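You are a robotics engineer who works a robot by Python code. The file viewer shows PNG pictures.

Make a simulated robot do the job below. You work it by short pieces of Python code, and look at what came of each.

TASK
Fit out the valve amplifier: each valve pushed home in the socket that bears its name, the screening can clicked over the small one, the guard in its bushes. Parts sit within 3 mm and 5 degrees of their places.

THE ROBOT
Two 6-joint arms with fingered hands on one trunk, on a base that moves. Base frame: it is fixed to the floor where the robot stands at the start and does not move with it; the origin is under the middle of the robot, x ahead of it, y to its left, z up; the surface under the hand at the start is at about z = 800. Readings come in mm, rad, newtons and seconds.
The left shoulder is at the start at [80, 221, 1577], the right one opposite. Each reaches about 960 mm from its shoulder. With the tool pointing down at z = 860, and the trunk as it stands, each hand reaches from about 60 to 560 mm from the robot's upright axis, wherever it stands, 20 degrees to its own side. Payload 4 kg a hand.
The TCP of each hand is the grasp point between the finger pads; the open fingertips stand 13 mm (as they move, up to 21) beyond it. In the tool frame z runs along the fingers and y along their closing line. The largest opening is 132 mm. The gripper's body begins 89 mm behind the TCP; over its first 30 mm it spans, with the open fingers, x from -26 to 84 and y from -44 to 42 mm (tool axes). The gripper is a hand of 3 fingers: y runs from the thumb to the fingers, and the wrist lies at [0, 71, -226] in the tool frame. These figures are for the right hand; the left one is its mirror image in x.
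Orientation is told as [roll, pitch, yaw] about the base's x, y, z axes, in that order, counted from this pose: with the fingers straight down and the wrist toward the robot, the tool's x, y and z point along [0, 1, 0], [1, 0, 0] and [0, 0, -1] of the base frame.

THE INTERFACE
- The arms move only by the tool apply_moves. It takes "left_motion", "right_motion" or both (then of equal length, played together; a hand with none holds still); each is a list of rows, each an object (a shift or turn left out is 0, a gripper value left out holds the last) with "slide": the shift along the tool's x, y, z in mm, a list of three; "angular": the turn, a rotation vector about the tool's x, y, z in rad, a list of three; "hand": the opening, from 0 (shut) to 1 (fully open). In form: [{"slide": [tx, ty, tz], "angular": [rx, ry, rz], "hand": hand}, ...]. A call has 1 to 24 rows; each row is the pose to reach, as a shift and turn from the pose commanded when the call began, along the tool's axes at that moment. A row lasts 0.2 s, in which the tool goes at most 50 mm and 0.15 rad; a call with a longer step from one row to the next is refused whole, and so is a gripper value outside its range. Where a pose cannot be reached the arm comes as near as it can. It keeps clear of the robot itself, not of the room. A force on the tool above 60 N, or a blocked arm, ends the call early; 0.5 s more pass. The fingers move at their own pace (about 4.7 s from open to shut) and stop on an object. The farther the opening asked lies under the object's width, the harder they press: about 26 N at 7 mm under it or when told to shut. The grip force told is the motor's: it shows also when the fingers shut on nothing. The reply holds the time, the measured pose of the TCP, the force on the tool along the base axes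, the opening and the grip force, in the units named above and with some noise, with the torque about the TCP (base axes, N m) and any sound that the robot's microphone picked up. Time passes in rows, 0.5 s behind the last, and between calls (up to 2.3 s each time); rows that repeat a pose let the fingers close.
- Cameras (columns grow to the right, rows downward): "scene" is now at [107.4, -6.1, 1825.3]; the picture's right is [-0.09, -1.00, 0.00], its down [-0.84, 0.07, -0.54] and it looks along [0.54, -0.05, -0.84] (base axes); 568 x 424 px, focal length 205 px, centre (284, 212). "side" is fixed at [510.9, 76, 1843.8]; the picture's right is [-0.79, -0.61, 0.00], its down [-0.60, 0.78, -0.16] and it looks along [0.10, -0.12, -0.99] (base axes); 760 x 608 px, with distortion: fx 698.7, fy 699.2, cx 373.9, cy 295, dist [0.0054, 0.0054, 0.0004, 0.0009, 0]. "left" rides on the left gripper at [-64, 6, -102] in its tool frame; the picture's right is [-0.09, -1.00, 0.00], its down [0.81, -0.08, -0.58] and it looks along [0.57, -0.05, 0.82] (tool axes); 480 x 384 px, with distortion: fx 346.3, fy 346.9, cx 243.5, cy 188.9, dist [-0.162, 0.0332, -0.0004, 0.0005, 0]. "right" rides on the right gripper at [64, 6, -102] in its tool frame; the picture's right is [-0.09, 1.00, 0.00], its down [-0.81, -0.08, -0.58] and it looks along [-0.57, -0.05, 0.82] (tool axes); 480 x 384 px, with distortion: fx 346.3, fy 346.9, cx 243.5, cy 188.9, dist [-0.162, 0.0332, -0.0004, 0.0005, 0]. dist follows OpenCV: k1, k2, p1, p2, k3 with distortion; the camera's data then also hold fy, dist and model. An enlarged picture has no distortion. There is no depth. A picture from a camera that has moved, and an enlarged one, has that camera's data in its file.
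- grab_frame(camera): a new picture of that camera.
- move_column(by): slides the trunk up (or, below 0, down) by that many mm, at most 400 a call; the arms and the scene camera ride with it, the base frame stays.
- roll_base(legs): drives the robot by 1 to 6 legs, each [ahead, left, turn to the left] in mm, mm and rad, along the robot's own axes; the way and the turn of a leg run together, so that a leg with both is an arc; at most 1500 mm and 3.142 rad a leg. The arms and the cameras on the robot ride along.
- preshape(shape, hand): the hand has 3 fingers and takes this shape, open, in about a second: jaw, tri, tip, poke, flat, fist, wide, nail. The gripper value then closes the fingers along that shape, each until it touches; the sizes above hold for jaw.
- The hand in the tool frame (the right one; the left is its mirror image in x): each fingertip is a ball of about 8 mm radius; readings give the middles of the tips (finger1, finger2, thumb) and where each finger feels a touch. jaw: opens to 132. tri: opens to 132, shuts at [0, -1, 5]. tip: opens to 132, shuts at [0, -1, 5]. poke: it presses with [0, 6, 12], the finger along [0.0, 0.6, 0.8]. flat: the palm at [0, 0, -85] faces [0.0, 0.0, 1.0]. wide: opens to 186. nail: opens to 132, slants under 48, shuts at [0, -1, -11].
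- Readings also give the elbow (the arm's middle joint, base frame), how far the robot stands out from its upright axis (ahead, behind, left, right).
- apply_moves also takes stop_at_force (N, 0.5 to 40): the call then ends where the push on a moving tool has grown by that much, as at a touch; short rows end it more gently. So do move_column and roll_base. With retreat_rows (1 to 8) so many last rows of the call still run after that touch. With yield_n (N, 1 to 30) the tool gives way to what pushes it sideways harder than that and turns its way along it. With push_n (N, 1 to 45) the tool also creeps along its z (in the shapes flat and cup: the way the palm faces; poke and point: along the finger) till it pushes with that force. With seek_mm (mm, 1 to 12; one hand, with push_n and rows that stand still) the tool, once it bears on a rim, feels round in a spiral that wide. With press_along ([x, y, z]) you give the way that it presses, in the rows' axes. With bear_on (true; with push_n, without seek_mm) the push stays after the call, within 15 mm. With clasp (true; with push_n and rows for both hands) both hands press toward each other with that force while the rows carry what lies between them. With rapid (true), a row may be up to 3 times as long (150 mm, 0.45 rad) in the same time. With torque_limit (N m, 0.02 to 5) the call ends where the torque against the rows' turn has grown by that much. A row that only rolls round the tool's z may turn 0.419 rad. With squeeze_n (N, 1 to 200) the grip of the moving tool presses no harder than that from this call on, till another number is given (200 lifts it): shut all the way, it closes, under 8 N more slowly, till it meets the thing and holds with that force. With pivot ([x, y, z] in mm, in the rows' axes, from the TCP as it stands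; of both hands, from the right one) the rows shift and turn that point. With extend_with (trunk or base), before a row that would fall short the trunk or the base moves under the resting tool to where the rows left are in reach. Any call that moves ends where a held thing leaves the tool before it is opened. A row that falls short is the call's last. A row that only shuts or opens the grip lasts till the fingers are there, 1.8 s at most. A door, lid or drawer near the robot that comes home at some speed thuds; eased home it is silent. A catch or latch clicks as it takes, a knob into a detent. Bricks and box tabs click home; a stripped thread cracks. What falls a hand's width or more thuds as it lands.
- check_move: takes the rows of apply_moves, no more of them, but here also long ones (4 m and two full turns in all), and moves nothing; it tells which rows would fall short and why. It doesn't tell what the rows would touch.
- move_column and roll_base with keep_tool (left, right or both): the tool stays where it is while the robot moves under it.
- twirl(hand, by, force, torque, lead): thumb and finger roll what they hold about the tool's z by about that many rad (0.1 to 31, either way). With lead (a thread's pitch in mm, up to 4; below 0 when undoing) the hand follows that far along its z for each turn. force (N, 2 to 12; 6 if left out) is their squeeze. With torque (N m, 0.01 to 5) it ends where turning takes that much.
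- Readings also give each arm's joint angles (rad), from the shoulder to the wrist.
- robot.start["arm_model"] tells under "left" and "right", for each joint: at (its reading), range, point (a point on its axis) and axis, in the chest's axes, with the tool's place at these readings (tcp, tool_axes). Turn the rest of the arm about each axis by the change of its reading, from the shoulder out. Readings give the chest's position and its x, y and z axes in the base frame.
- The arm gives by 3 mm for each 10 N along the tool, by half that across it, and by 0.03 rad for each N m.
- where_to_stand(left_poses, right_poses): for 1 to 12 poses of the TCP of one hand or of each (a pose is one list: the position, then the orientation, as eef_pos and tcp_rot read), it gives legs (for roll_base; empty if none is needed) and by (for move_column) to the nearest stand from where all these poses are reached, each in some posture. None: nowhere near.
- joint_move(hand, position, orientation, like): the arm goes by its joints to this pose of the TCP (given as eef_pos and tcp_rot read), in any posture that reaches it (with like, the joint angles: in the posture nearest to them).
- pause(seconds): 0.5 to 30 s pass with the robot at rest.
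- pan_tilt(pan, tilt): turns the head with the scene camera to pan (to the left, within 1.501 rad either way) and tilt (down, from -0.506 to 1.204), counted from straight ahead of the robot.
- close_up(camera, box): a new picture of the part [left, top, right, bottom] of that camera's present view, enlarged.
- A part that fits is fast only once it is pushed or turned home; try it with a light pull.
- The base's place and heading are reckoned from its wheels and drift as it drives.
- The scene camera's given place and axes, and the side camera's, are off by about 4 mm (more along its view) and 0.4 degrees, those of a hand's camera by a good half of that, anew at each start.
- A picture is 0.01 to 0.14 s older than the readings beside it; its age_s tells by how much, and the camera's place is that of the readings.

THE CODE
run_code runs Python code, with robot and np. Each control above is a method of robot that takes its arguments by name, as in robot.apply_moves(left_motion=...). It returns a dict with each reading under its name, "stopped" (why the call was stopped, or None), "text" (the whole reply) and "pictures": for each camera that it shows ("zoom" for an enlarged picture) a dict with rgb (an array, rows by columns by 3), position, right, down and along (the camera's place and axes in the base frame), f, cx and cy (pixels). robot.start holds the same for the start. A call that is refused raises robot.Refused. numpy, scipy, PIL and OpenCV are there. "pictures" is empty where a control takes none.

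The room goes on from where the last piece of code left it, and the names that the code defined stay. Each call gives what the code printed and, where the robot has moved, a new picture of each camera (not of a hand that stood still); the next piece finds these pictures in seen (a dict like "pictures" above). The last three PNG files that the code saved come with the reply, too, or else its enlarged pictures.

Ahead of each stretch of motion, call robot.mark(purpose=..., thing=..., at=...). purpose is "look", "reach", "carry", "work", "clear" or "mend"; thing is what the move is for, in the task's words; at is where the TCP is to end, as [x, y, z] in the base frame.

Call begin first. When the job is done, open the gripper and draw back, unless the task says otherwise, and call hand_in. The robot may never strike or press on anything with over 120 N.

Request:
begin()

```text
The code runs in /workdir/runs/start0.
time: 0.0
left_eef_pos: [636.4, 245.2, 985.0]
left_tcp_rot: [0.0, 0.0, 0.001]
left_contact_force: [0.4, 0.5, 0.1]
left_moment: [-0.01, 0.0, 0.04]
left_finger_gap: 132.0
left_grip_force: 0.1
left_shape: jaw
left_fingertips: [[-12.3, 73.9, 5.4], [11.4, 74.6, 5.1], [-0.2, -74.7, 4.2]]
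left_joint angles: [0.04, 0.925, 0.0, 0.246, -0.026, -1.864, -0.038]
left_elbow: [404.0, 232.6, 1380.6]
right_eef_pos: [622.8, -235.5, 985.7]
right_tcp_rot: [0.001, 0.001, 0.0]
right_contact_force: [0.8, 0.5, 0.7]
right_moment: [-0.02, -0.05, 0.02]
right_finger_gap: 132.1
right_grip_force: 0.0
right_shape: jaw
right_fingertips: [[11.5, 74.7, 5.1], [-12.1, 74.2, 4.9], [-0.4, -75.4, 3.3]]
right_joint angles: [0.024, 0.763, 0.0, 0.569, -0.017, -2.026, -0.028]
right_elbow: [364.6, -227.7, 1332.8]
trunk travel left (down, up): [-829.0, 11.0]
robot x, y, heading: [-0.3, -2.8, -0.003]
stands out: [763.0, 290.0, 295.0, 294.0]
chest position: [6.2, -0.1, 1576.4]
chest axes: [[1.0, 0.0, -0.0039], [0.0, 1.0, 0.0], [0.0039, 0.0, 1.0]]
head pan, tilt: [-0.087, 0.997]
at 0 s; pictures: scene, right, left, side
```

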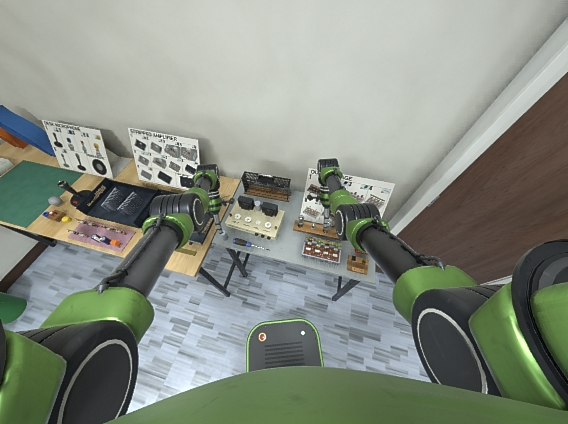

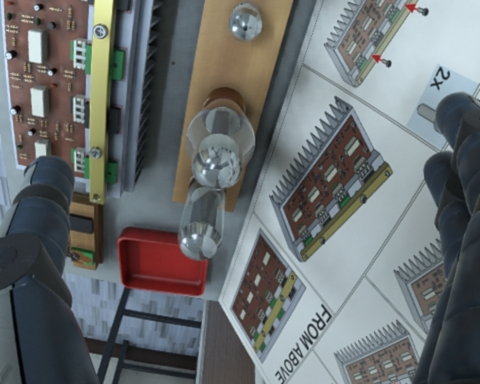

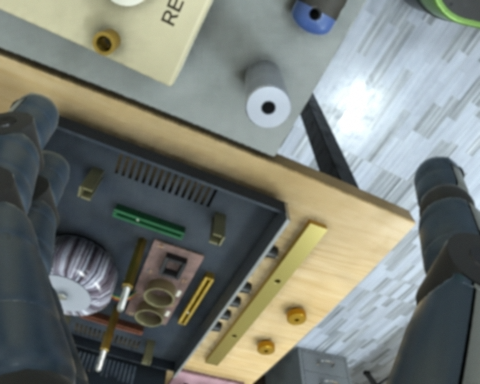

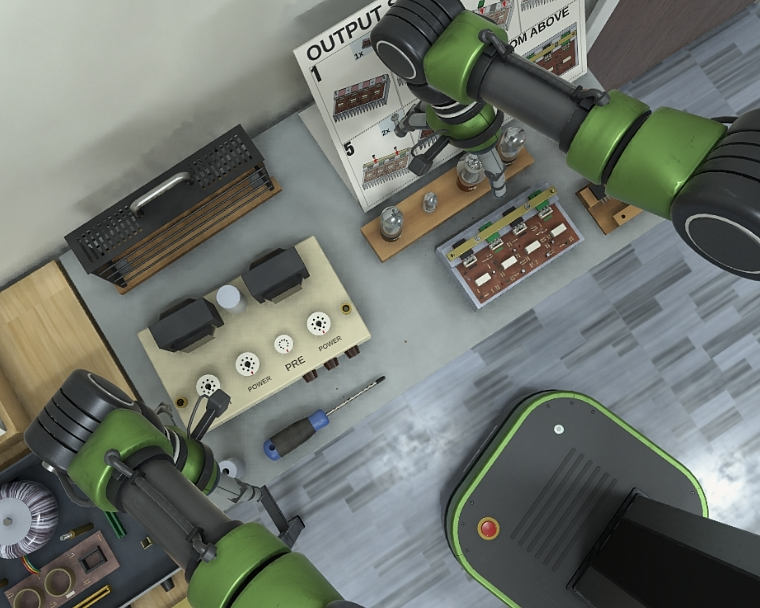

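```python
from PIL import Image
import json
print(robot.start.keys())
print(robot.start['arm_model'])
for k,v in robot.start['pictures'].items():
    print(k,{a:(b if a!='rgb' else b.shape) for a,b in v.items()})
def cu(cam,box,name):
    r=robot.close_up(camera=cam,box=box)
    p=r['pictures']['zoom']
    Image.fromarray(p['rgb']).save(name)
    print(name,{a:(b if a!='rgb' else b.shape) for a,b in p.items()})
    return p
z1=cu('side',[160,260,380,436],'a.png')
z2=cu('side',[350,110,550,270],'b.png')
z3=cu('side',[50,110,290,302],'c.png')
```

```text
dict_keys(['stopped', 'text', 'time', 'left_eef_pos', 'left_tcp_rot', 'left_contact_force', 'left_moment', 'left_finger_gap', 'left_grip_force', 'left_shape', 'left_fingertips', 'left_joint angles', 'left_elbow', 'right_eef_pos', 'right_tcp_rot', 'right_contact_force', 'right_moment', 'right_finger_gap', 'right_grip_force', 'right_shape', 'right_fingertips', 'right_joint angles', 'right_elbow', 'trunk travel left (down, up)', 'robot x, y, heading', 'stands out', 'chest position', 'chest axes', 'head pan, tilt', 'pictures', 'arm_model'])
{'left': {'at': [0.04032, 0.92537, 0.0, 0.24592, -0.02705, -1.86471, -0.03892], 'range': [[-1.8675, 1.8675], [-1.15192, 2.16421], [0.0, 0.0], [0.03491, 2.56563], [-2.86234, 2.86234], [-2.00713, 2.00713], [-3.00197, 3.00197]], 'point': [[73.5, 220.8, 104.0], [73.9, 220.8, 0.4], [163.9, 224.4, -66.9], [396.8, 233.8, -193.5], [483.1, 237.3, -270.7], [697.5, 245.9, -360.3], [652.9, 245.9, -414.3]], 'axis': [[-0.0039, 0.0, 1.0], [0.0404, -0.9992, 0.0001], [0.0, 0.0, 0.0], [0.0404, -0.9992, 0.0001], [-0.9221, -0.0372, 0.3853], [0.0299, -0.9992, -0.0248], [0.6364, -0.0001, 0.7713]], 'slides': [False, False, False, False, False, False, False], 'tcp': [628.7, 246.0, -586.5], 'tool_axes': [[0.0001,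 1.0, 0.0001], [1.0, -0.0001, 0.0082], [0.0082, 0.0001, -1.0]]}, 'right': {'at': [0.02531, 0.76306, 0.0, 0.5681, -0.01798, -2.02668, -0.02723], 'range': [[-1.8675, 1.8675], [-1.15192, 2.16421], [0.0, 0.0], [0.03491, 2.56563], [-2.86234, 2.86234], [-2.00713, 2.00713], [-3.00197, 3.00197]], 'point': [[73.5, -220.9, 104.0], [73.9, -220.9, 0.4], [151.9, -222.8, -80.6], [361.3, -228.1, -243.2], [458.8, -230.6, -305.7], [684.9, -236.3, -360.0], [640.2, -236.3, -413.9]], 'axis': [[0.0039, 0.0, -1.0], [-0.0253, -0.9997, -0.0001], [0.0, 0.0, 0.0], [-0.0253, -0.9997, -0.0001], [0.972, -0.0245, -0.2335], [-0.0211, -0.9996, 0.0173], [-0.6379, 0.0001, -0.7701]], 'slides': [False, False, False, False, False, False, False], 'tcp': [615.6, -236.2, -586.1], 'tool_axes': [[0.0, 1.0, 0.0001], [1.0, 0.0, 0.0063], [0.0063, 0.0001, -1.0]]}}
scene {'position': array([ 107.4,   -6.1, 1825.3]), 'right': array([-8.710e-02, -9.962e-01,  4.000e-04]), 'down': array([-0.839 ,  0.0732, -0.5392]), 'along': array([ 0.5372, -0.0473, -0.8422]), 'f': 204.7, 'cx': 284.0, 'cy': 212.0, 'age_s': 0.124, 'rgb': (424, 568, 3)}
right {'position': array([ 630. , -172.2, 1087.3]), 'right': array([ 9.958e-01, -9.190e-02, -7.000e-04]), 'down': array([-0.0747, -0.8142,  0.5759]), 'along': array([-0.0535, -0.5734, -0.8175]), 'f': 346.3, 'cx': 243.5, 'cy': 188.9, 'fy': 346.9, 'dist': array([-0.162 ,  0.0332, -0.0004,  0.0005,  0.    ]), 'model': 'radial', 'age_s': 0.104, 'rgb': (384, 480, 3)}
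left {'position': array([ 641.6,  182.8, 1088.3]), 'right': array([-9.957e-01, -9.250e-02, -3.000e-04]), 'down': array([-0.0759,  0.8145,  0.5751]), 'along': array([-0.053 ,  0.5727, -0.8181]), 'f': 346.3, 'cx': 243.5, 'cy': 188.9, 'fy': 346.9, 'dist': array([-0.162 ,  0.0332, -0.0004,  0.0005,  0.    ]), 'model': 'radial', 'age_s': 0.108, 'rgb': (384, 480, 3)}
side {'position': array([ 510.9,   76. , 1843.8]), 'right': array([-0.7941, -0.6078,  0.    ]), 'down': array([-0.6003,  0.7843, -0.1568]), 'along': array([ 0.0953, -0.1245, -0.9876]), 'f': 698.7, 'cx': 373.9, 'cy': 295.0, 'fy': 699.2, 'dist': array([0.0054, 0.0054, 0.0004, 0.0009, 0.    ]), 'model': 'radial', 'age_s': 0.116, 'rgb': (608, 760, 3)}
a.png {'position': array([ 510.9,   76. , 1843.8]), 'right': array([-0.7941, -0.6078,  0.    ]), 'down': array([-0.6003,  0.7843, -0.1568]), 'along': array([ 0.0953, -0.1245, -0.9876]), 'f': 2410.5, 'cx': 738.4, 'cy': 120.7, 'age_s': 0.116, 'rgb': (607, 760, 3)}
b.png {'position': array([ 510.9,   76. , 1843.8]), 'right': array([-0.7941, -0.6078,  0.    ]), 'down': array([-0.6003,  0.7843, -0.1568]), 'along': array([ 0.0953, -0.1245, -0.9876]), 'f': 2651.5, 'cx': 91.5, 'cy': 701.3, 'age_s': 0.116, 'rgb': (607, 760, 3)}
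c.png {'position': array([ 510.9,   76. , 1843.8]), 'right': array([-0.7941, -0.6078,  0.    ]), 'down': array([-0.6003,  0.7843, -0.1568]), 'along': array([ 0.0953, -0.1245, -0.9876]), 'f': 2209.7, 'cx': 1024.6, 'cy': 584.5, 'age_s': 0.116, 'rgb': (607, 760, 3)}
at 0 s; pictures: a.png, b.png, c.png
```

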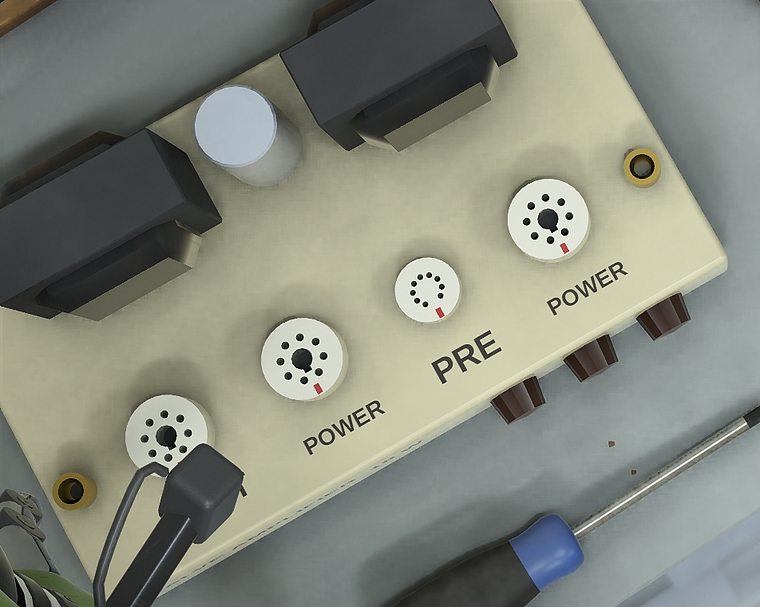

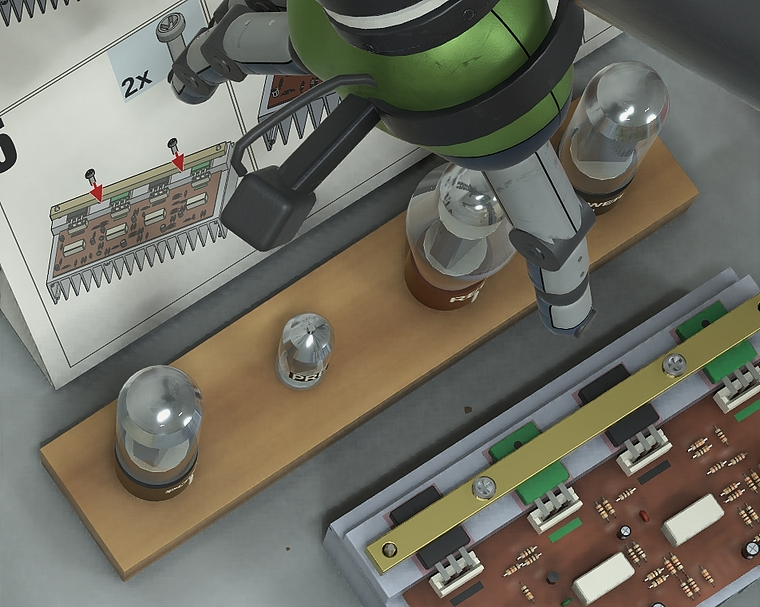

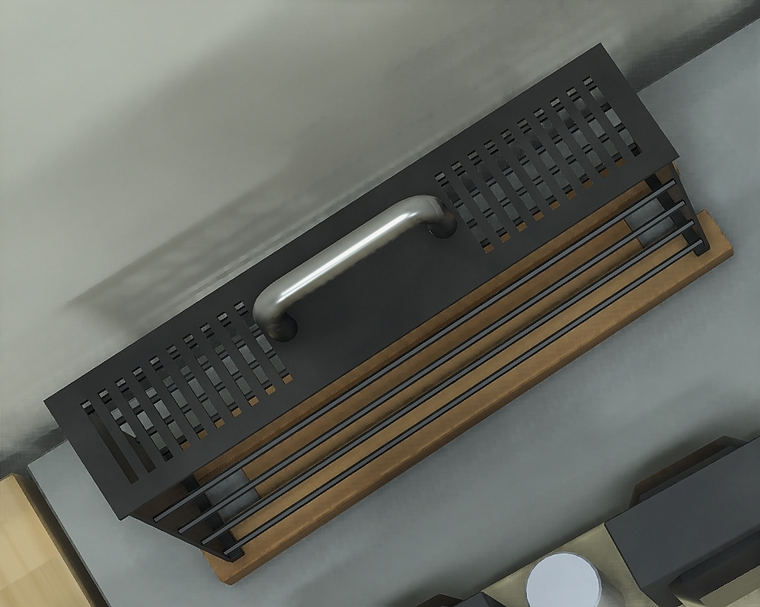

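```python
z4=cu('scene',[205,165,305,255],'a.png')
z5=cu('scene',[285,185,365,245],'b.png')
z6=cu('side',[190,420,290,500],'c.png')
```

```text
a.png {'position': array([ 107.4,   -6.1, 1825.3]), 'right': array([-8.710e-02, -9.962e-01,  4.000e-04]), 'down': array([-0.839 ,  0.0732, -0.5392]), 'along': array([ 0.5372, -0.0473, -0.8422]), 'f': 964.6, 'cx': 420.6, 'cy': 221.4, 'age_s': 0.124, 'rgb': (424, 568, 3)}
b.png {'position': array([ 107.4,   -6.1, 1825.3]), 'right': array([-8.710e-02, -9.962e-01,  4.000e-04]), 'down': array([-0.839 ,  0.0732, -0.5392]), 'along': array([ 0.5372, -0.0473, -0.8422]), 'f': 1446.8, 'cx': -5.7, 'cy': 190.8, 'age_s': 0.124, 'rgb': (424, 568, 3)}
c.png {'position': array([ 510.9,   76. , 1843.8]), 'right': array([-0.7941, -0.6078,  0.    ]), 'down': array([-0.6003,  0.7843, -0.1568]), 'along': array([ 0.0953, -0.1245, -0.9876]), 'f': 5310.3, 'cx': 1397.8, 'cy': -949.1, 'age_s': 0.116, 'rgb': (607, 760, 3)}
at 0 s; pictures: a.png, b.png, c.png
```

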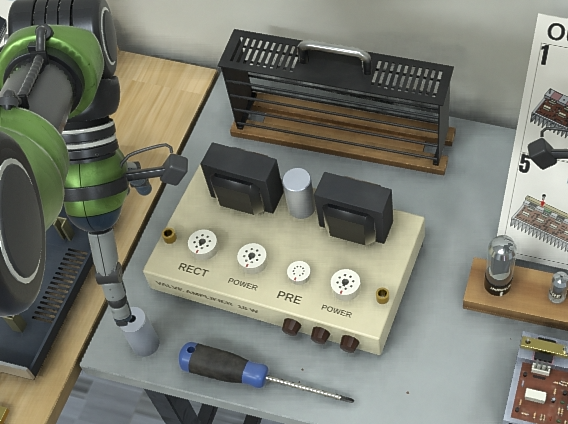

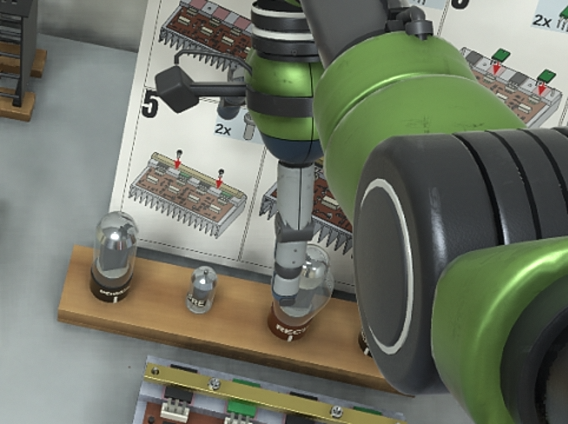

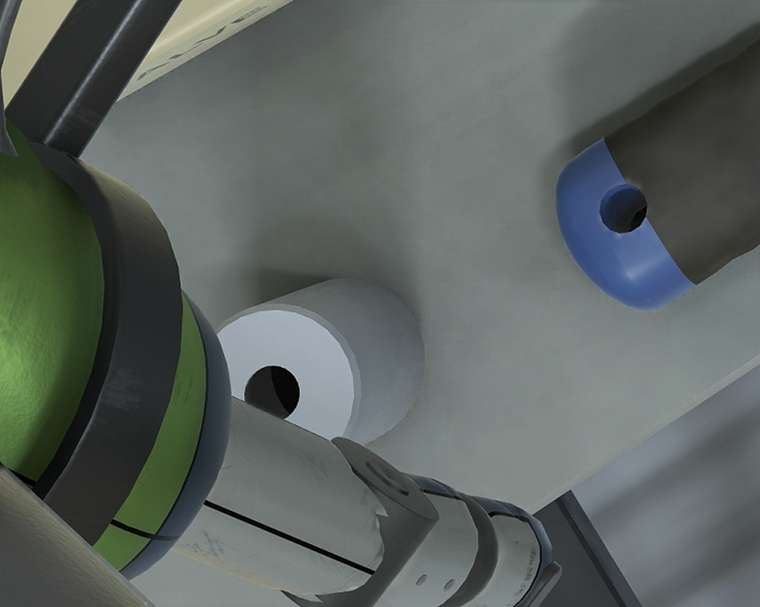

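```python
import cv2
def ray(p,u,v):
    if 'dist' in p and p.get('dist') is not None:
        K=np.array([[p['f'],0,p['cx']],[0,p.get('fy',p['f']),p['cy']],[0,0,1.]])
        x,y=cv2.undistortPoints(np.array([[[u,v]]],float),K,np.array(p['dist'],float))[0,0]
    else:
        x=(u-p['cx'])/p['f']; y=(v-p['cy'])/p['f']
    d=x*np.array(p['right'])+y*np.array(p['down'])+np.array(p['along'])
    return np.array(p['position'],float),d/np.linalg.norm(d)
def atz(p,u,v,z):
    o,d=ray(p,u,v); return o+d*(z-o[2])/d[2]
def tri(*obs):
    A=np.zeros((3,3));b=np.zeros(3);rs=[]
    for p,u,v in obs:
        o,d=ray(p,u,v);M=np.eye(3)-np.outer(d,d);A+=M;b+=M@o;rs.append((o,M))
    X=np.linalg.solve(A,b)
    return X.round(1),[round(float(np.linalg.norm(M@(X-o))),1) for o,M in rs]
def proj(p,X):
    X=np.atleast_2d(np.array(X,float))-np.array(p['position'])
    c=np.stack([X@p['right'],X@p['down'],X@p['along']],1)
    if 'dist' in p and p.get('dist') is not None:
        K=np.array([[p['f'],0,p['cx']],[0,p.get('fy',p['f']),p['cy']],[0,0,1.]])
        return cv2.projectPoints(c,np.zeros(3),np.zeros(3),K,np.array(p['dist'],float))[0][:,0]
    return np.stack([p['cx']+p['f']*c[:,0]/c[:,2],p['cy']+p['f']*c[:,1]/c[:,2]],1)
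def cu(cam,box,name=None):
    r=robot.close_up(camera=cam,box=[int(b) for b in box])
    p=r['pictures']['zoom']
    if name: Image.fromarray(p['rgb']).save(name)
    return p
s1=cu('side',[260,290,360,370],'a.png')
s2=cu('side',[170,340,270,420],'b.png')
s3=cu('scene',[228,205,280,244],'c.png')
```

```text
at 0 s; pictures: a.png, b.png, c.png
```

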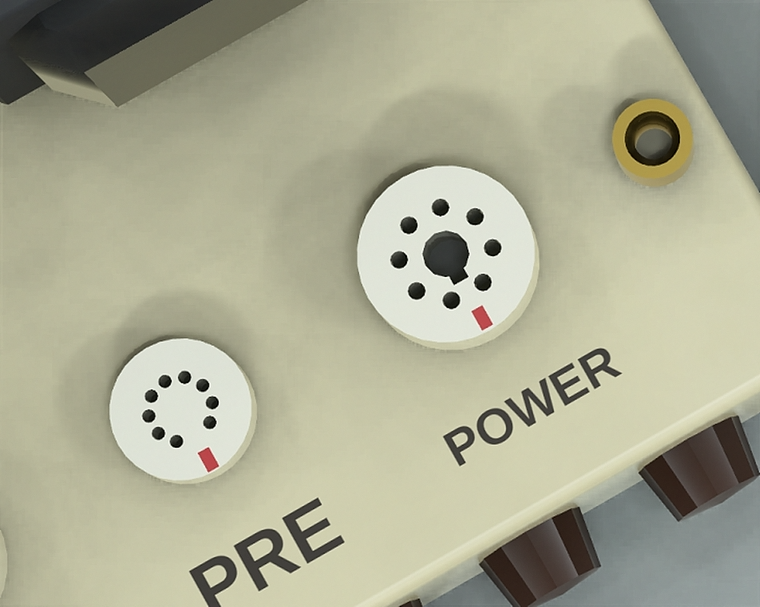

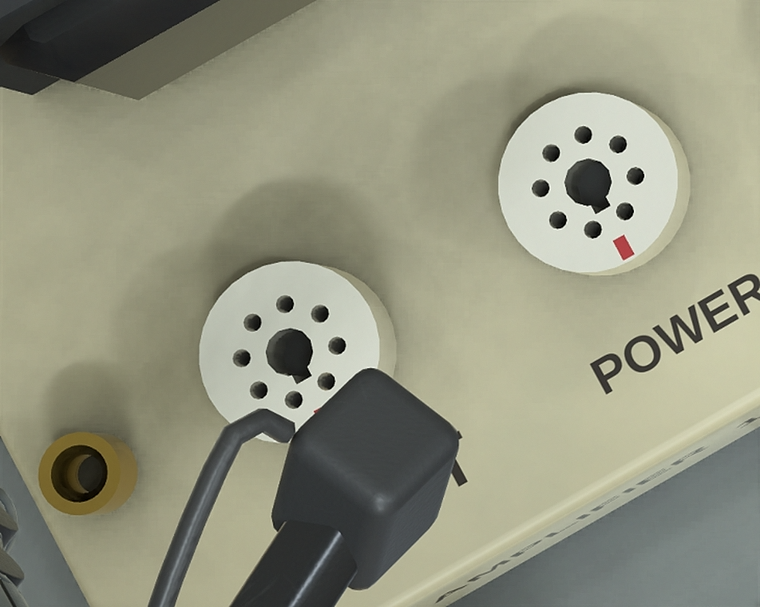

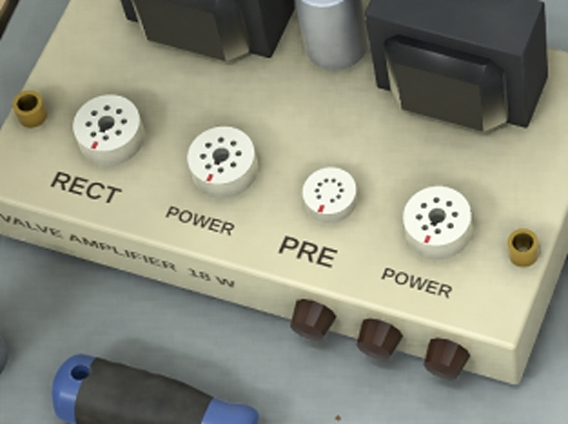

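```python
L0=robot.start['pictures']['left'];R0=robot.start['pictures']['right']
pts={'bushR':((s1,652,138),(s3,523,241)),'P2':((s1,446,253.5),(s3,437,215.5)),'PRE':((s1,180.5,409),(s3,329,190)),
'P1':((s2,588,182),(s3,220.5,155)),'RECT':((s2,289,351.5),(s3,106,123)),'bushL':((s2,79,474),(s3,28,102))}
for k,o in pts.items(): print(k,tri(*o))
print('bushL w left',tri((s2,79,474),(L0,104,44)),tri((s3,28,102),(L0,104,44)))
print('can top',tri((z6,272,393),(L0,268.5,107)))
v1=cu('side',[365,195,425,250],'a.png')
v2=cu('side',[405,180,455,220],'b.png')
v3=cu('side',[445,120,545,200],'c.png')
```

```text
bushR (array([624.8,  -8.5, 871. ]), [0.7, 0.7])
P2 (array([641.5,  32.1, 873.1]), [0.4, 0.4])
PRE (array([663.1,  84.5, 868.6]), [0.1, 0.1])
P1 (array([684.8, 137. , 873.9]), [0.1, 0.1])
RECT (array([708.4, 194. , 873.9]), [0.4, 0.4])
bushL (array([724.8, 233.9, 873.2]), [0.2, 0.2])
bushL w left (array([727.1, 235.6, 862.7]), [0.2, 0.2]) (array([720.6, 232.2, 879.5]), [0.4, 0.4])
can top (array([617. , 268.1, 869.4]), [0.1, 0.1])
at 0 s; pictures: a.png, b.png, c.png
```

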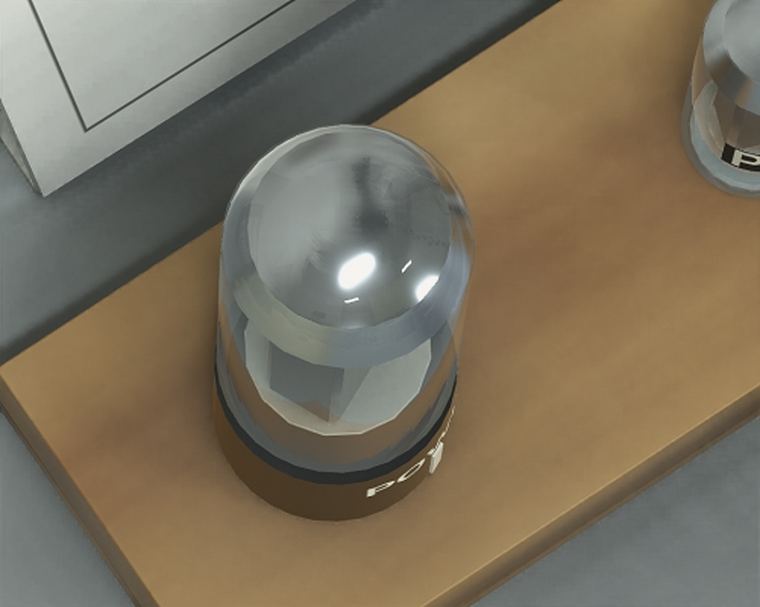

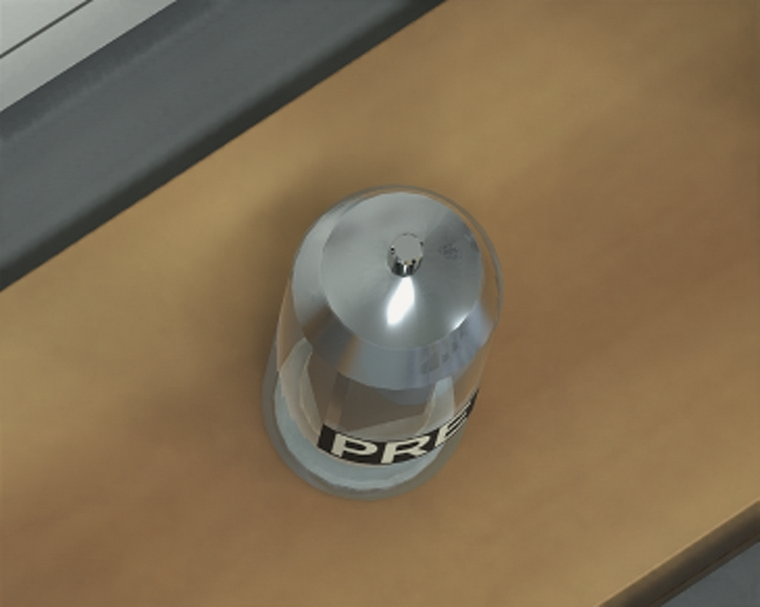

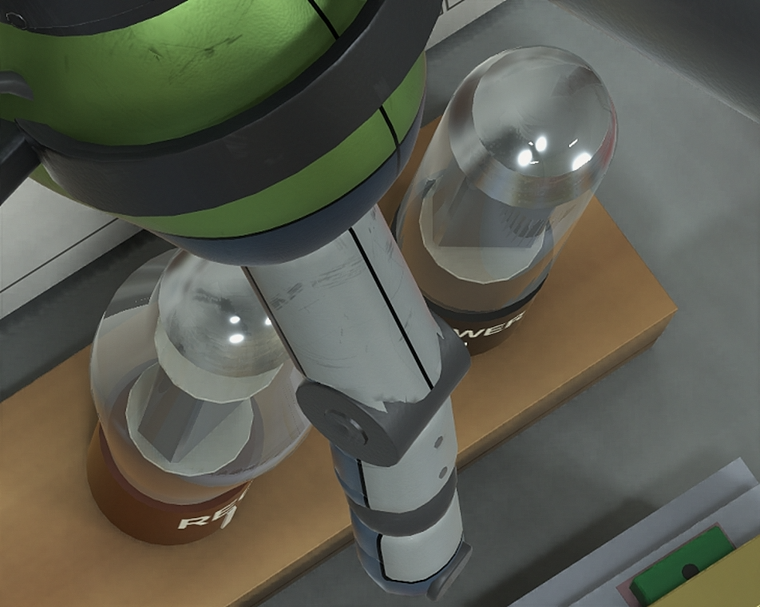

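```python
v4=cu('scene',[292,210,322,234],'a.png')
v5=cu('scene',[312,214,342,238],'b.png')
v6=cu('right',[130,0,330,280],'c.png')
```

```text
at 0 s; pictures: a.png, b.png, c.png
```

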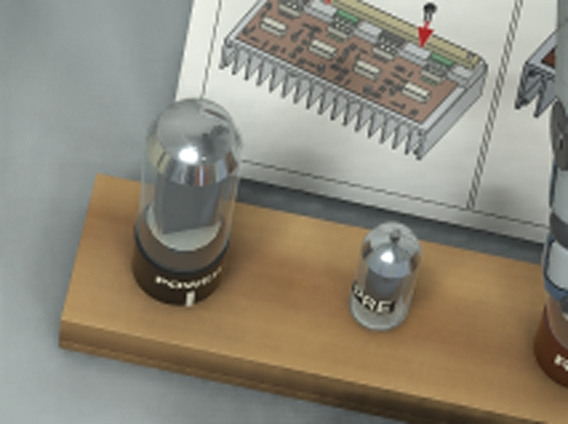

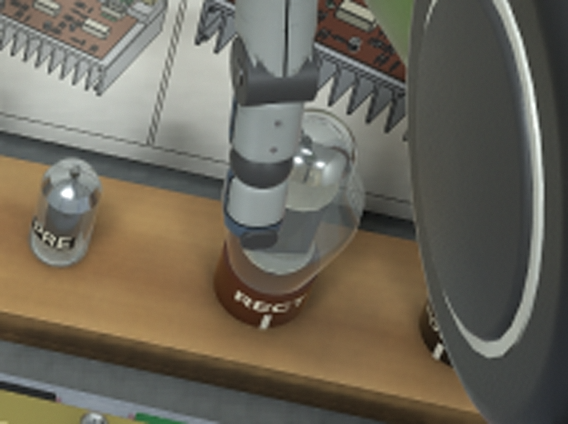

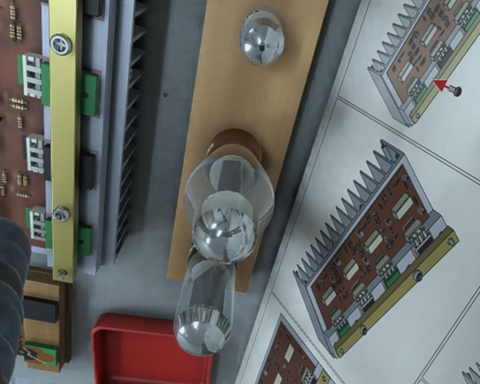

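```python
print('rack BL',tri((z2,40,451),(v4,98,173)))
print('rack FL',tri((z2,125,573),(v4,62,317)))
print('rack FR',tri((v3,676,309),(v6,166,277)))
print('PRE tip',tri((v2,406,247),(v4,396,233)),tri((v2,406,247),(v6,267,46)),tri((v4,396,233),(v6,267,46)))
print('screw1',tri((z2,484,488),(z5,214,384)),tri((z2,484,488),(v6,61,44)),tri((z5,214,384),(v6,61,44)))
print('screw2',tri((z2,674,364),(z5,337,411)),tri((z2,674,364),(v6,61,213)),tri((z5,337,411),(v6,61,213)))
w1=cu('right',[205,0,285,64],'a.png')
w2=cu('left',[60,0,340,224],'b.png')
w3=cu('scene',[215,222,265,260],'c.png')
```

```text
rack BL (array([ 685.6, -120. ,  830.3]), [1.5, 1.5])
rack FL (array([ 629.3, -101.1,  831.5]), [1.3, 1.3])
rack FR (array([ 541.7, -367.3,  819. ]), [0.1, 0.1])
PRE tip (array([ 625.3, -210.1,  880. ]), [1.1, 1.1]) (array([ 628.1, -210.3,  869.6]), [2.5, 2.5]) (array([ 629.7, -210.4,  872.7]), [2.4, 2.4])
screw1 (array([ 537.1, -202.1,  871. ]), [1.1, 1.1]) (array([ 537.4, -201. ,  866.3]), [1.3, 1.3]) (array([ 538.6, -201.6,  868.5]), [2.1, 2.1])
screw2 (array([ 508.4, -285.4,  871.2]), [1.6, 1.6]) (array([ 507.9, -284.8,  865.5]), [0.9, 0.9]) (array([ 509.3, -285.4,  868.1]), [2.5, 2.5])
at 0 s; pictures: a.png, b.png, c.png
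```

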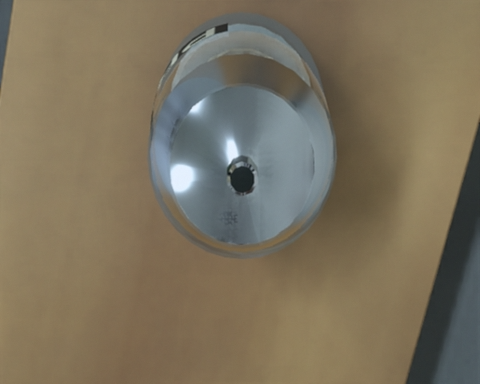

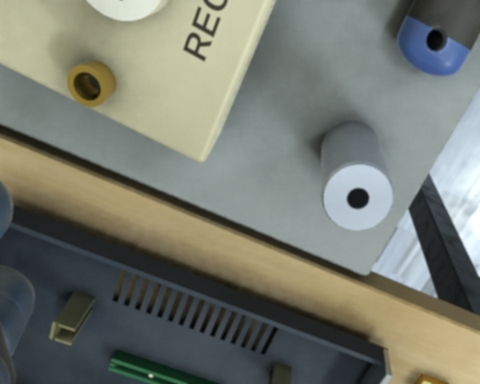

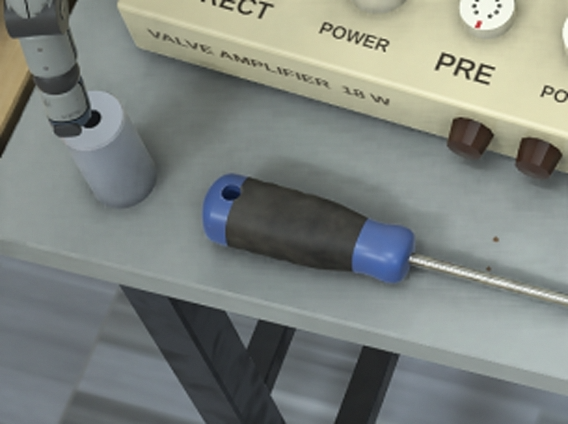

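```python
g1=cu('scene',[236,163,296,208],'a.png')
g2=cu('side',[60,205,170,300],'b.png')
g3=cu('side',[180,115,295,207],'c.png')
g4=cu('side',[110,155,210,235])
```

```text
at 0 s; pictures: a.png, b.png, c.png
```

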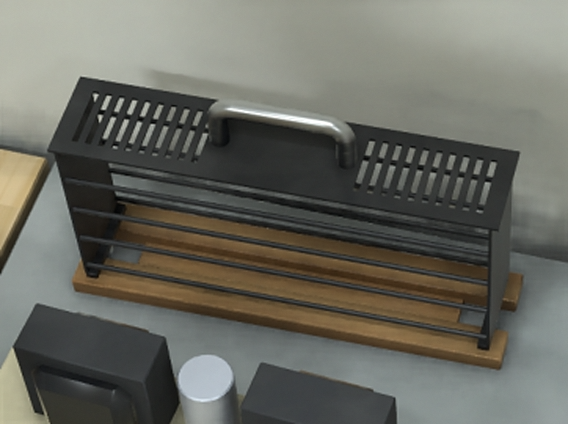

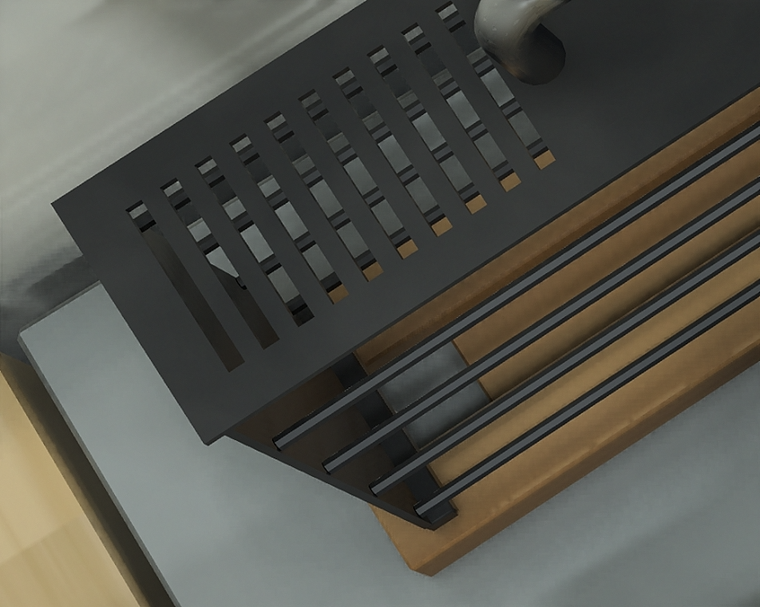

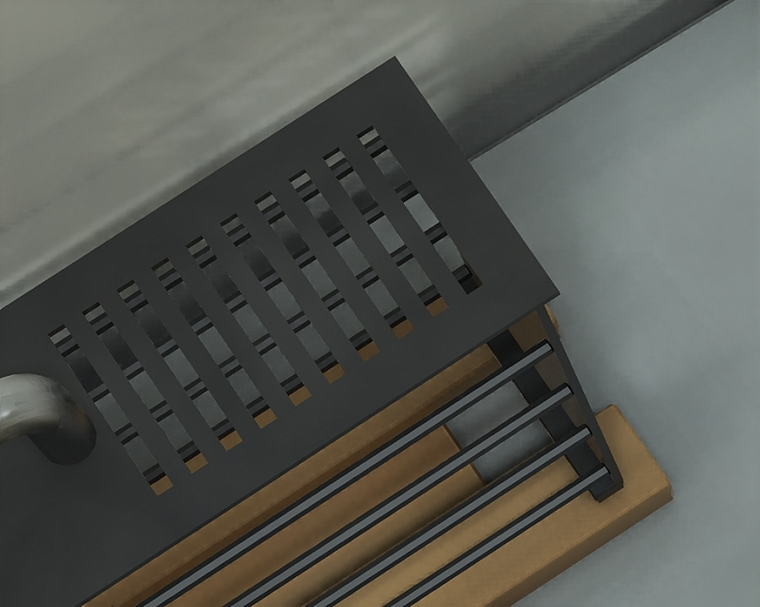

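```python
from scipy.optimize import least_squares
from scipy.spatial.transform import Rotation as Rot
CAL={k:np.zeros(6) for k in ['side','scene','left','right']}
def cor(p,cam,c=None):
    c=CAL[cam] if c is None else c
    R=np.stack([p['right'],p['down'],p['along']],1)
    U,_,Vt=np.linalg.svd(R);R=U@Vt
    q=dict(p);q['position']=np.array(p['position'])+R@c[:3]
    R2=R@Rot.from_rotvec(c[3:]).as_matrix()
    q['right'],q['down'],q['along']=R2.T
    return q
OBS=[]
def ob(name,*lst):
    for cam,p,u,v,*s in lst: OBS.append((name,cam,{k:x for k,x in p.items() if k!='rgb'},u,v,s[0] if s else 1.0))
ob('bushR',('side',s1,652,138),('scene',s3,523,241))
ob('P2',('side',s1,446,253.5),('scene',s3,437,215.5))
ob('PRE',('side',s1,180.5,409),('scene',s3,329,190))
ob('P1',('side',s2,588,182),('scene',s3,220.5,155))
ob('RECT',('side',s2,289,351.5),('scene',s3,106,123))
ob('bushL',('side',s2,79,474),('scene',s3,28,102),('left',w2,87.5,86.5))
ob('cantop',('side',z6,272,393),('left',w2,357.5,198),('scene',w3,91.5,118.5,1.5))
ob('sdhole',('side',z6,623,208,2),('left',w2,436,40,1.5),('scene',w3,231,192,1.5))
ob('rackBL',('side',z2,40,451,1.5),('scene',v4,98,173,2))
ob('rackFL',('side',z2,125,573,2),('scene',v4,62,317,3))
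ob('rackFR',('side',v3,676,309,2),('right',v6,166,277,1.5))
ob('PREtip',('side',v2,406,247,1.5),('scene',v4,396,232,2),('right',w1,242,180,1.5))
ob('screw1',('side',z2,484,488),('scene',z5,214,384),('right',v6,61,44))
ob('screw2',('side',z2,674,364),('scene',z5,337,411),('right',v6,61,213))
ob('gBL',('side',g2,51,203),('scene',g1,81,76.5))
ob('gFL',('side',g2,205,442),('scene',g1,47,149.5))
ob('gBR',('side',g3,395,56.5),('scene',g1,519.5,151.5))
ob('gFR',('side',g3,559,292),('scene',g1,499,229))
def BA(verbose=True):
    names=sorted({o[0] for o in OBS});cams=list(CAL)
    X0=[tri(*[(cor(o[2],o[1]),o[3],o[4]) for o in OBS if o[0]==n])[0] for n in names]
    sig={'side':[3,3,5,.005,.005,.005],'scene':[3,3,5,.005,.005,.005],'left':[1.6,1.6,2.5,.003,.003,.003],'right':[1.6,1.6,2.5,.003,.003,.003]}
    def f(x):
        C={c:x[6*i:6*i+6] for i,c in enumerate(cams)};X=dict(zip(names,x[6*len(cams):].reshape(-1,3)))
        r=[C[c]/sig[c] for c in cams]
        for n,c,p,u,v,s in OBS: r.append((proj(cor(p,c,C[c]),X[n])[0]-[u,v])/s)
        for grp in (['P1','P2','RECT'],['bushL','bushR'],['gBL','gFL','gBR','gFR'],['rackBL','rackFL','rackFR'],['screw1','screw2']):
            z=np.array([X[g][2] for g in grp]);r.append((z-z.mean())/0.15)
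        return np.concatenate(r)
    s=least_squares(f,np.concatenate([np.concatenate([CAL[c] for c in cams]),np.ravel(X0)]),x_scale='jac')
    cov=np.linalg.inv(s.jac.T@s.jac);sd=np.sqrt(np.diag(cov))
    for i,c in enumerate(cams): CAL[c]=s.x[6*i:6*i+6]
    X=dict(zip(names,s.x[6*len(cams):].reshape(-1,3)))
    if verbose:
        print('cost',s.cost,len(s.fun)-len(s.x))
        for c in cams: print(c,CAL[c].round(4))
        for n,e in zip(names,sd[6*len(cams):].reshape(-1,3)): print(n,X[n].round(1),e.round(1))
    return X
np.set_printoptions(suppress=True,linewidth=160)
X=BA()
def yawof(a,b): d=X[a]-X[b]; return np.degrees(np.arctan2(-d[0],d[1])),np.linalg.norm(d)
print(yawof('bushL','bushR'),yawof('RECT','P2'),yawof('rackFL','rackFR'),yawof('gFL','gFR'),yawof('gBL','gBR'),yawof('gBL','gFL'))
```

```text
cost 5.9534051949337305 44
side [-0.8908  0.4123 -1.8519  0.0001 -0.     -0.0001]
scene [-0.4902  0.5473  5.1866 -0.0017 -0.0008  0.0023]
left [-0.9069  0.7655  0.091  -0.0003 -0.0001 -0.0021]
right [-1.0145  0.9711  1.8146 -0.0006 -0.0004 -0.0008]
P1 [686.6 138.4 867.5] [1.3 1.4 2.7]
P2 [642.7  33.2 867.5] [1.2 1.3 2.7]
PRE [664.6  85.8 862.6] [1.3 1.3 2.9]
PREtip [ 626.3 -209.9  875. ] [1.3 1.6 3. ]
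RECT [710.5 195.7 867.5] [1.4 1.6 2.7]
bushL [727.2 236.2 865.8] [1.5 1.7 2.7]
bushR [625.8  -7.4 865.8] [1.2 1.3 2.7]
cantop [617.8 270.  867.2] [1.3 1.8 2.7]
gBL [975.  151.7 937.9] [2.2 1.7 2.8]
gBR [ 888.9 -114.2  937.9] [1.9 1.5 2.8]
gFL [916.1 170.5 937.9] [2.  1.6 2.8]
gFR [829.9 -95.2 937.9] [1.7 1.4 2.8]
rackBL [ 687.  -119.5  823.9] [1.5 1.5 3.1]
rackFL [ 630.7 -100.6  823.9] [1.5 1.5 3.1]
rackFR [ 542.  -364.9  823.9] [1.6 2.3 3.1]
screw1 [ 537.4 -201.4  867.5] [1.4 1.6 2.5]
screw2 [ 508.3 -284.6  867.5] [1.5 1.8 2.5]
sdhole [590.8 210.9 833.4] [1.4 1.6 2.9]
(np.float64(-22.5892003581848), np.float64(263.81348627948125)) (np.float64(-22.631623124494), np.float64(176.08577856782466)) (np.float64(-18.55437623940024), np.float64(278.8339156159357)) (np.float64(-17.966569887459347), np.float64(279.3547076456882)) (np.float64(-17.93372939129403), np.float64(279.4839159238456)) (np.float64(-107.73722021698215), np.float64(61.823328952366325))
at 0 s; pictures: none, as the robot has not moved
```

```python
def circ(c,r,z,n=72):
    a=np.linspace(0,2*np.pi,n);return np.stack([c[0]+r*np.cos(a),c[1]+r*np.sin(a),np.full(n,z)],1)
def overlay(p,cam,curves,scale=1,crop=None):
    q=cor(p,cam);im=cv2.resize(p['rgb'],None,fx=scale,fy=scale,interpolation=cv2.INTER_CUBIC).copy()
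    for c in curves:
        uv=(proj(q,c)+0.5)*scale-0.5
        if not np.all(np.isfinite(uv)) or np.abs(uv).max()>20000: continue
        cv2.polylines(im,[np.round(uv*16).astype(np.int32)],False,(255,0,0),1,cv2.LINE_AA,4)
    if crop: im=im[int(crop[1]*scale):int(crop[3]*scale),int(crop[0]*scale):int(crop[2]*scale)]
    return im
def hcat(*ims):
    h=max(i.shape[0] for i in ims);return np.hstack([np.pad(i,((0,h-i.shape[0]),(0,0),(0,0))) for i in ims])
def save(im,n): Image.fromarray(im).save(n)
u=np.array([np.sin(np.radians(18.55)),np.cos(np.radians(18.55))])
VP=X['PREtip'][:2].copy();VA=VP+68*u;VR=VP-68*u;VB=VP-136*u
zr=824
def prof(c,pr,z0): return [circ(c,r,z0+h) for r,h in pr]
pPOW=[(16,0),(16,18),(15,62),(8,75)]
pPRE=[(10.5,0),(10.5,38),(1.5,51)]
pREC=[(17,0),(17,20),(23,55),(14,80),(8,92)]
cv=prof(VA,pPOW,zr)+prof(VB,pPOW,zr)+prof(VP,pPRE,zr)+prof(VR,pREC,zr)
save(hcat(overlay(v1,'side',cv,1.5,[150,80,550,560]),overlay(v2,'side',cv,1.5,[200,80,600,560])),'a.png')
save(hcat(overlay(v4,'scene',cv,2.5,[100,70,450,360]),overlay(v5,'scene',cv,2.5,[190,90,480,380])),'b.png')
save(hcat(overlay(v3,'side',cv,1.3),overlay(v6,'right',cv,2,[140,0,340,384])),'c.png')
print(VA,VP,VR,VB)
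```

```text
[ 647.89506384 -145.47962056] [ 626.26208077 -209.94677532] [ 604.6290977  -274.41393009] [ 582.99611463 -338.88108485]
at 0 s; pictures: a.png, b.png, c.png
```

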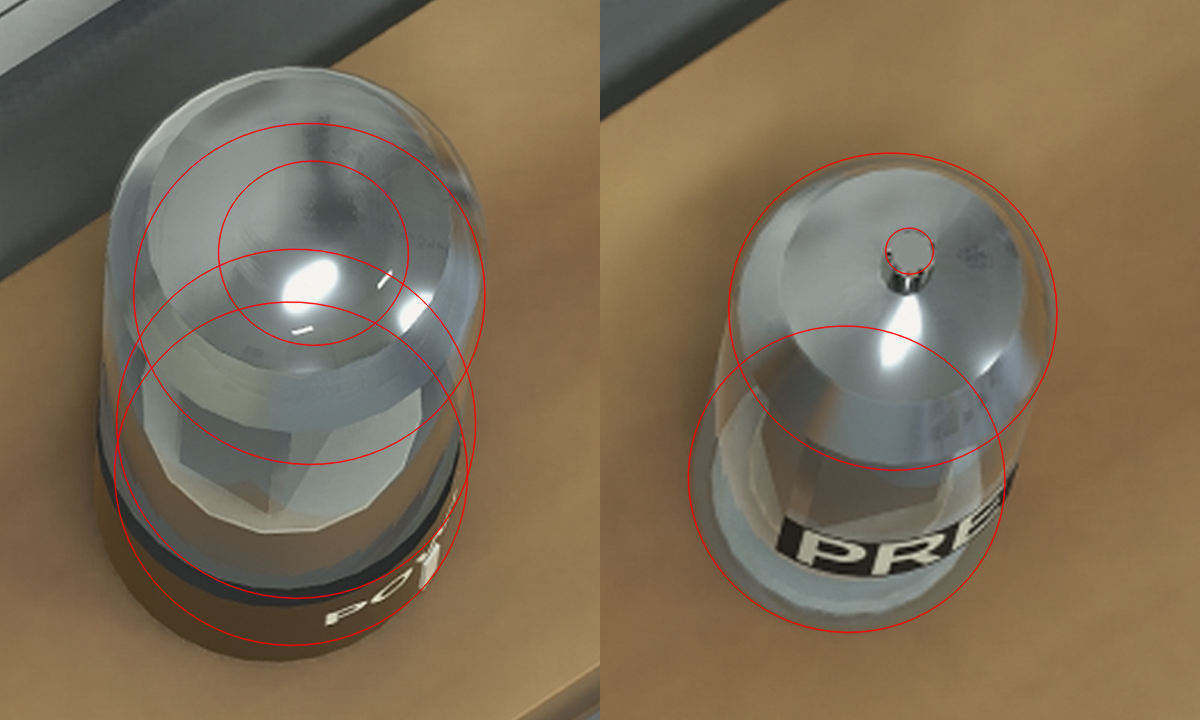

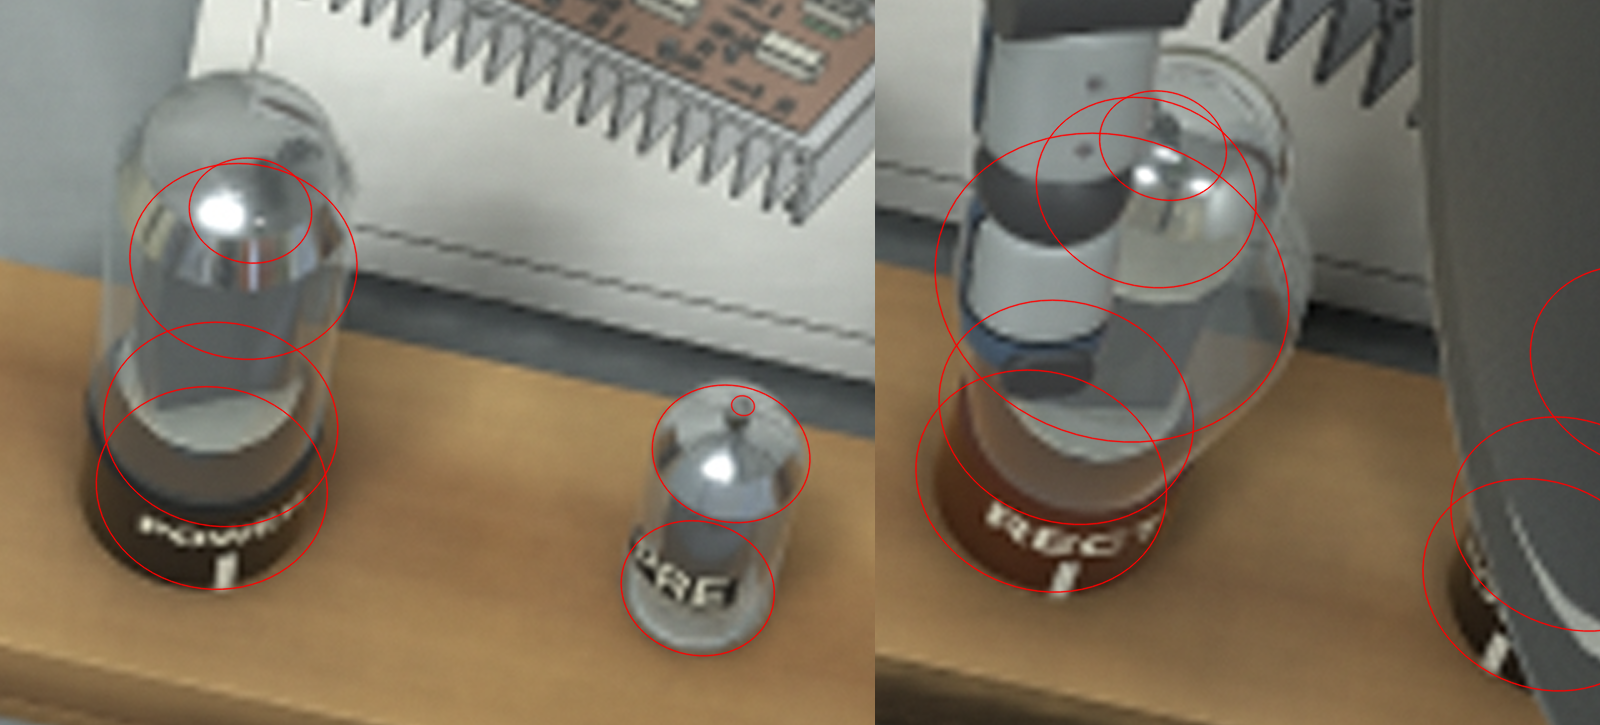

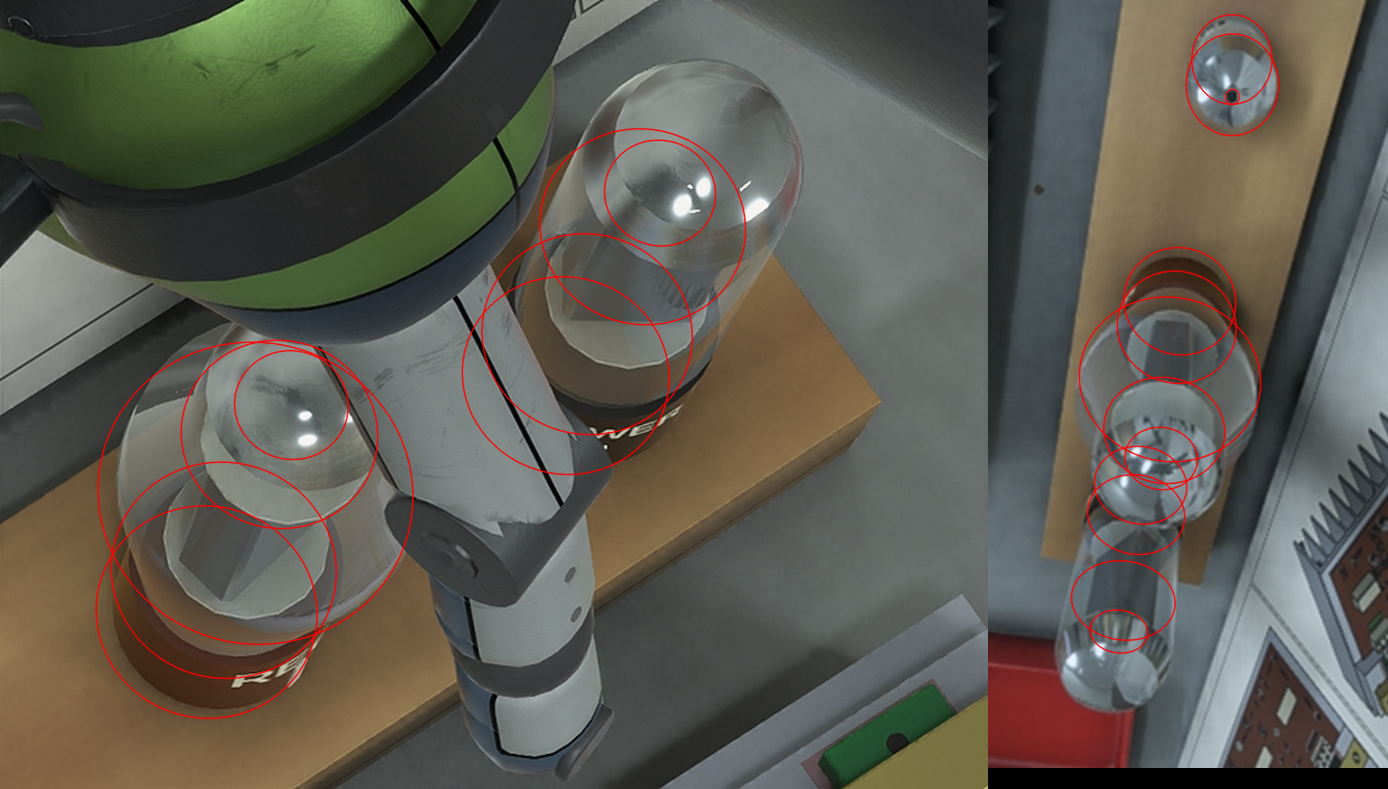

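```python
VA=VP+70*u+[-0.3,0];VR=VP-70*u;VB=VP-140*u
pPOW=[(16.5,0),(16.5,20),(16,74),(10,86)]
pREC=[(16.5,0),(16.5,20),(22.5,56),(14,88),(8,98)]
cv=prof(VA,pPOW,zr)+prof(VB,pPOW,zr)+prof(VP,pPRE,zr)+prof(VR,pREC,zr)
save(hcat(overlay(v1,'side',cv,1.5,[150,80,550,560]),overlay(v4,'scene',cv,2.5,[100,70,280,360]),overlay(v5,'scene',cv,2.5,[190,90,480,380])),'a.png')
save(hcat(overlay(v3,'side',cv,1.3),overlay(v6,'right',cv,2,[140,0,340,384])),'b.png')
def unwrap(p,cam,c,r,z0,z1,a0=-90,a1=60,pd=6,pz=8):
    # angle a: yaw of the outward normal counted from -x
    a=np.radians(np.arange(a0,a1,1/pd));z=np.arange(z1,z0,-1/pz)
    A,Z=np.meshgrid(a,z)
    P=np.stack([c[0]-r*np.cos(A),c[1]-r*np.sin(A),Z],-1)
    uv=proj(cor(p,cam),P.reshape(-1,3)).reshape(A.shape+(2,)).astype(np.float32)
    im=cv2.remap(p['rgb'],uv[...,0],uv[...,1],cv2.INTER_CUBIC)
    for t in range(int(np.ceil(a0/10)*10),int(a1),10):
        x=int((t-a0)*pd);cv2.line(im,(x,0),(x,10),(255,0,0),1);cv2.line(im,(x,im.shape[0]-10),(x,im.shape[0]),(255,0,0),1);cv2.putText(im,str(t),(x-12,24),0,0.4,(255,255,0),1)
    return im
save(np.vstack([unwrap(v1,'side',VA,16.7,822,846),unwrap(v4,'scene',VA,16.7,822,846),unwrap(v2,'side',VP,10.6,830,854),unwrap(v4,'scene',VP,10.6,830,854),unwrap(v3,'side',VR,16.7,822,846),unwrap(v5,'scene',VR,16.7,822,846),unwrap(v5,'scene',VB,16.7,822,846)]),'c.png')
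```

```text
at 0 s; pictures: a.png, b.png, c.png
```

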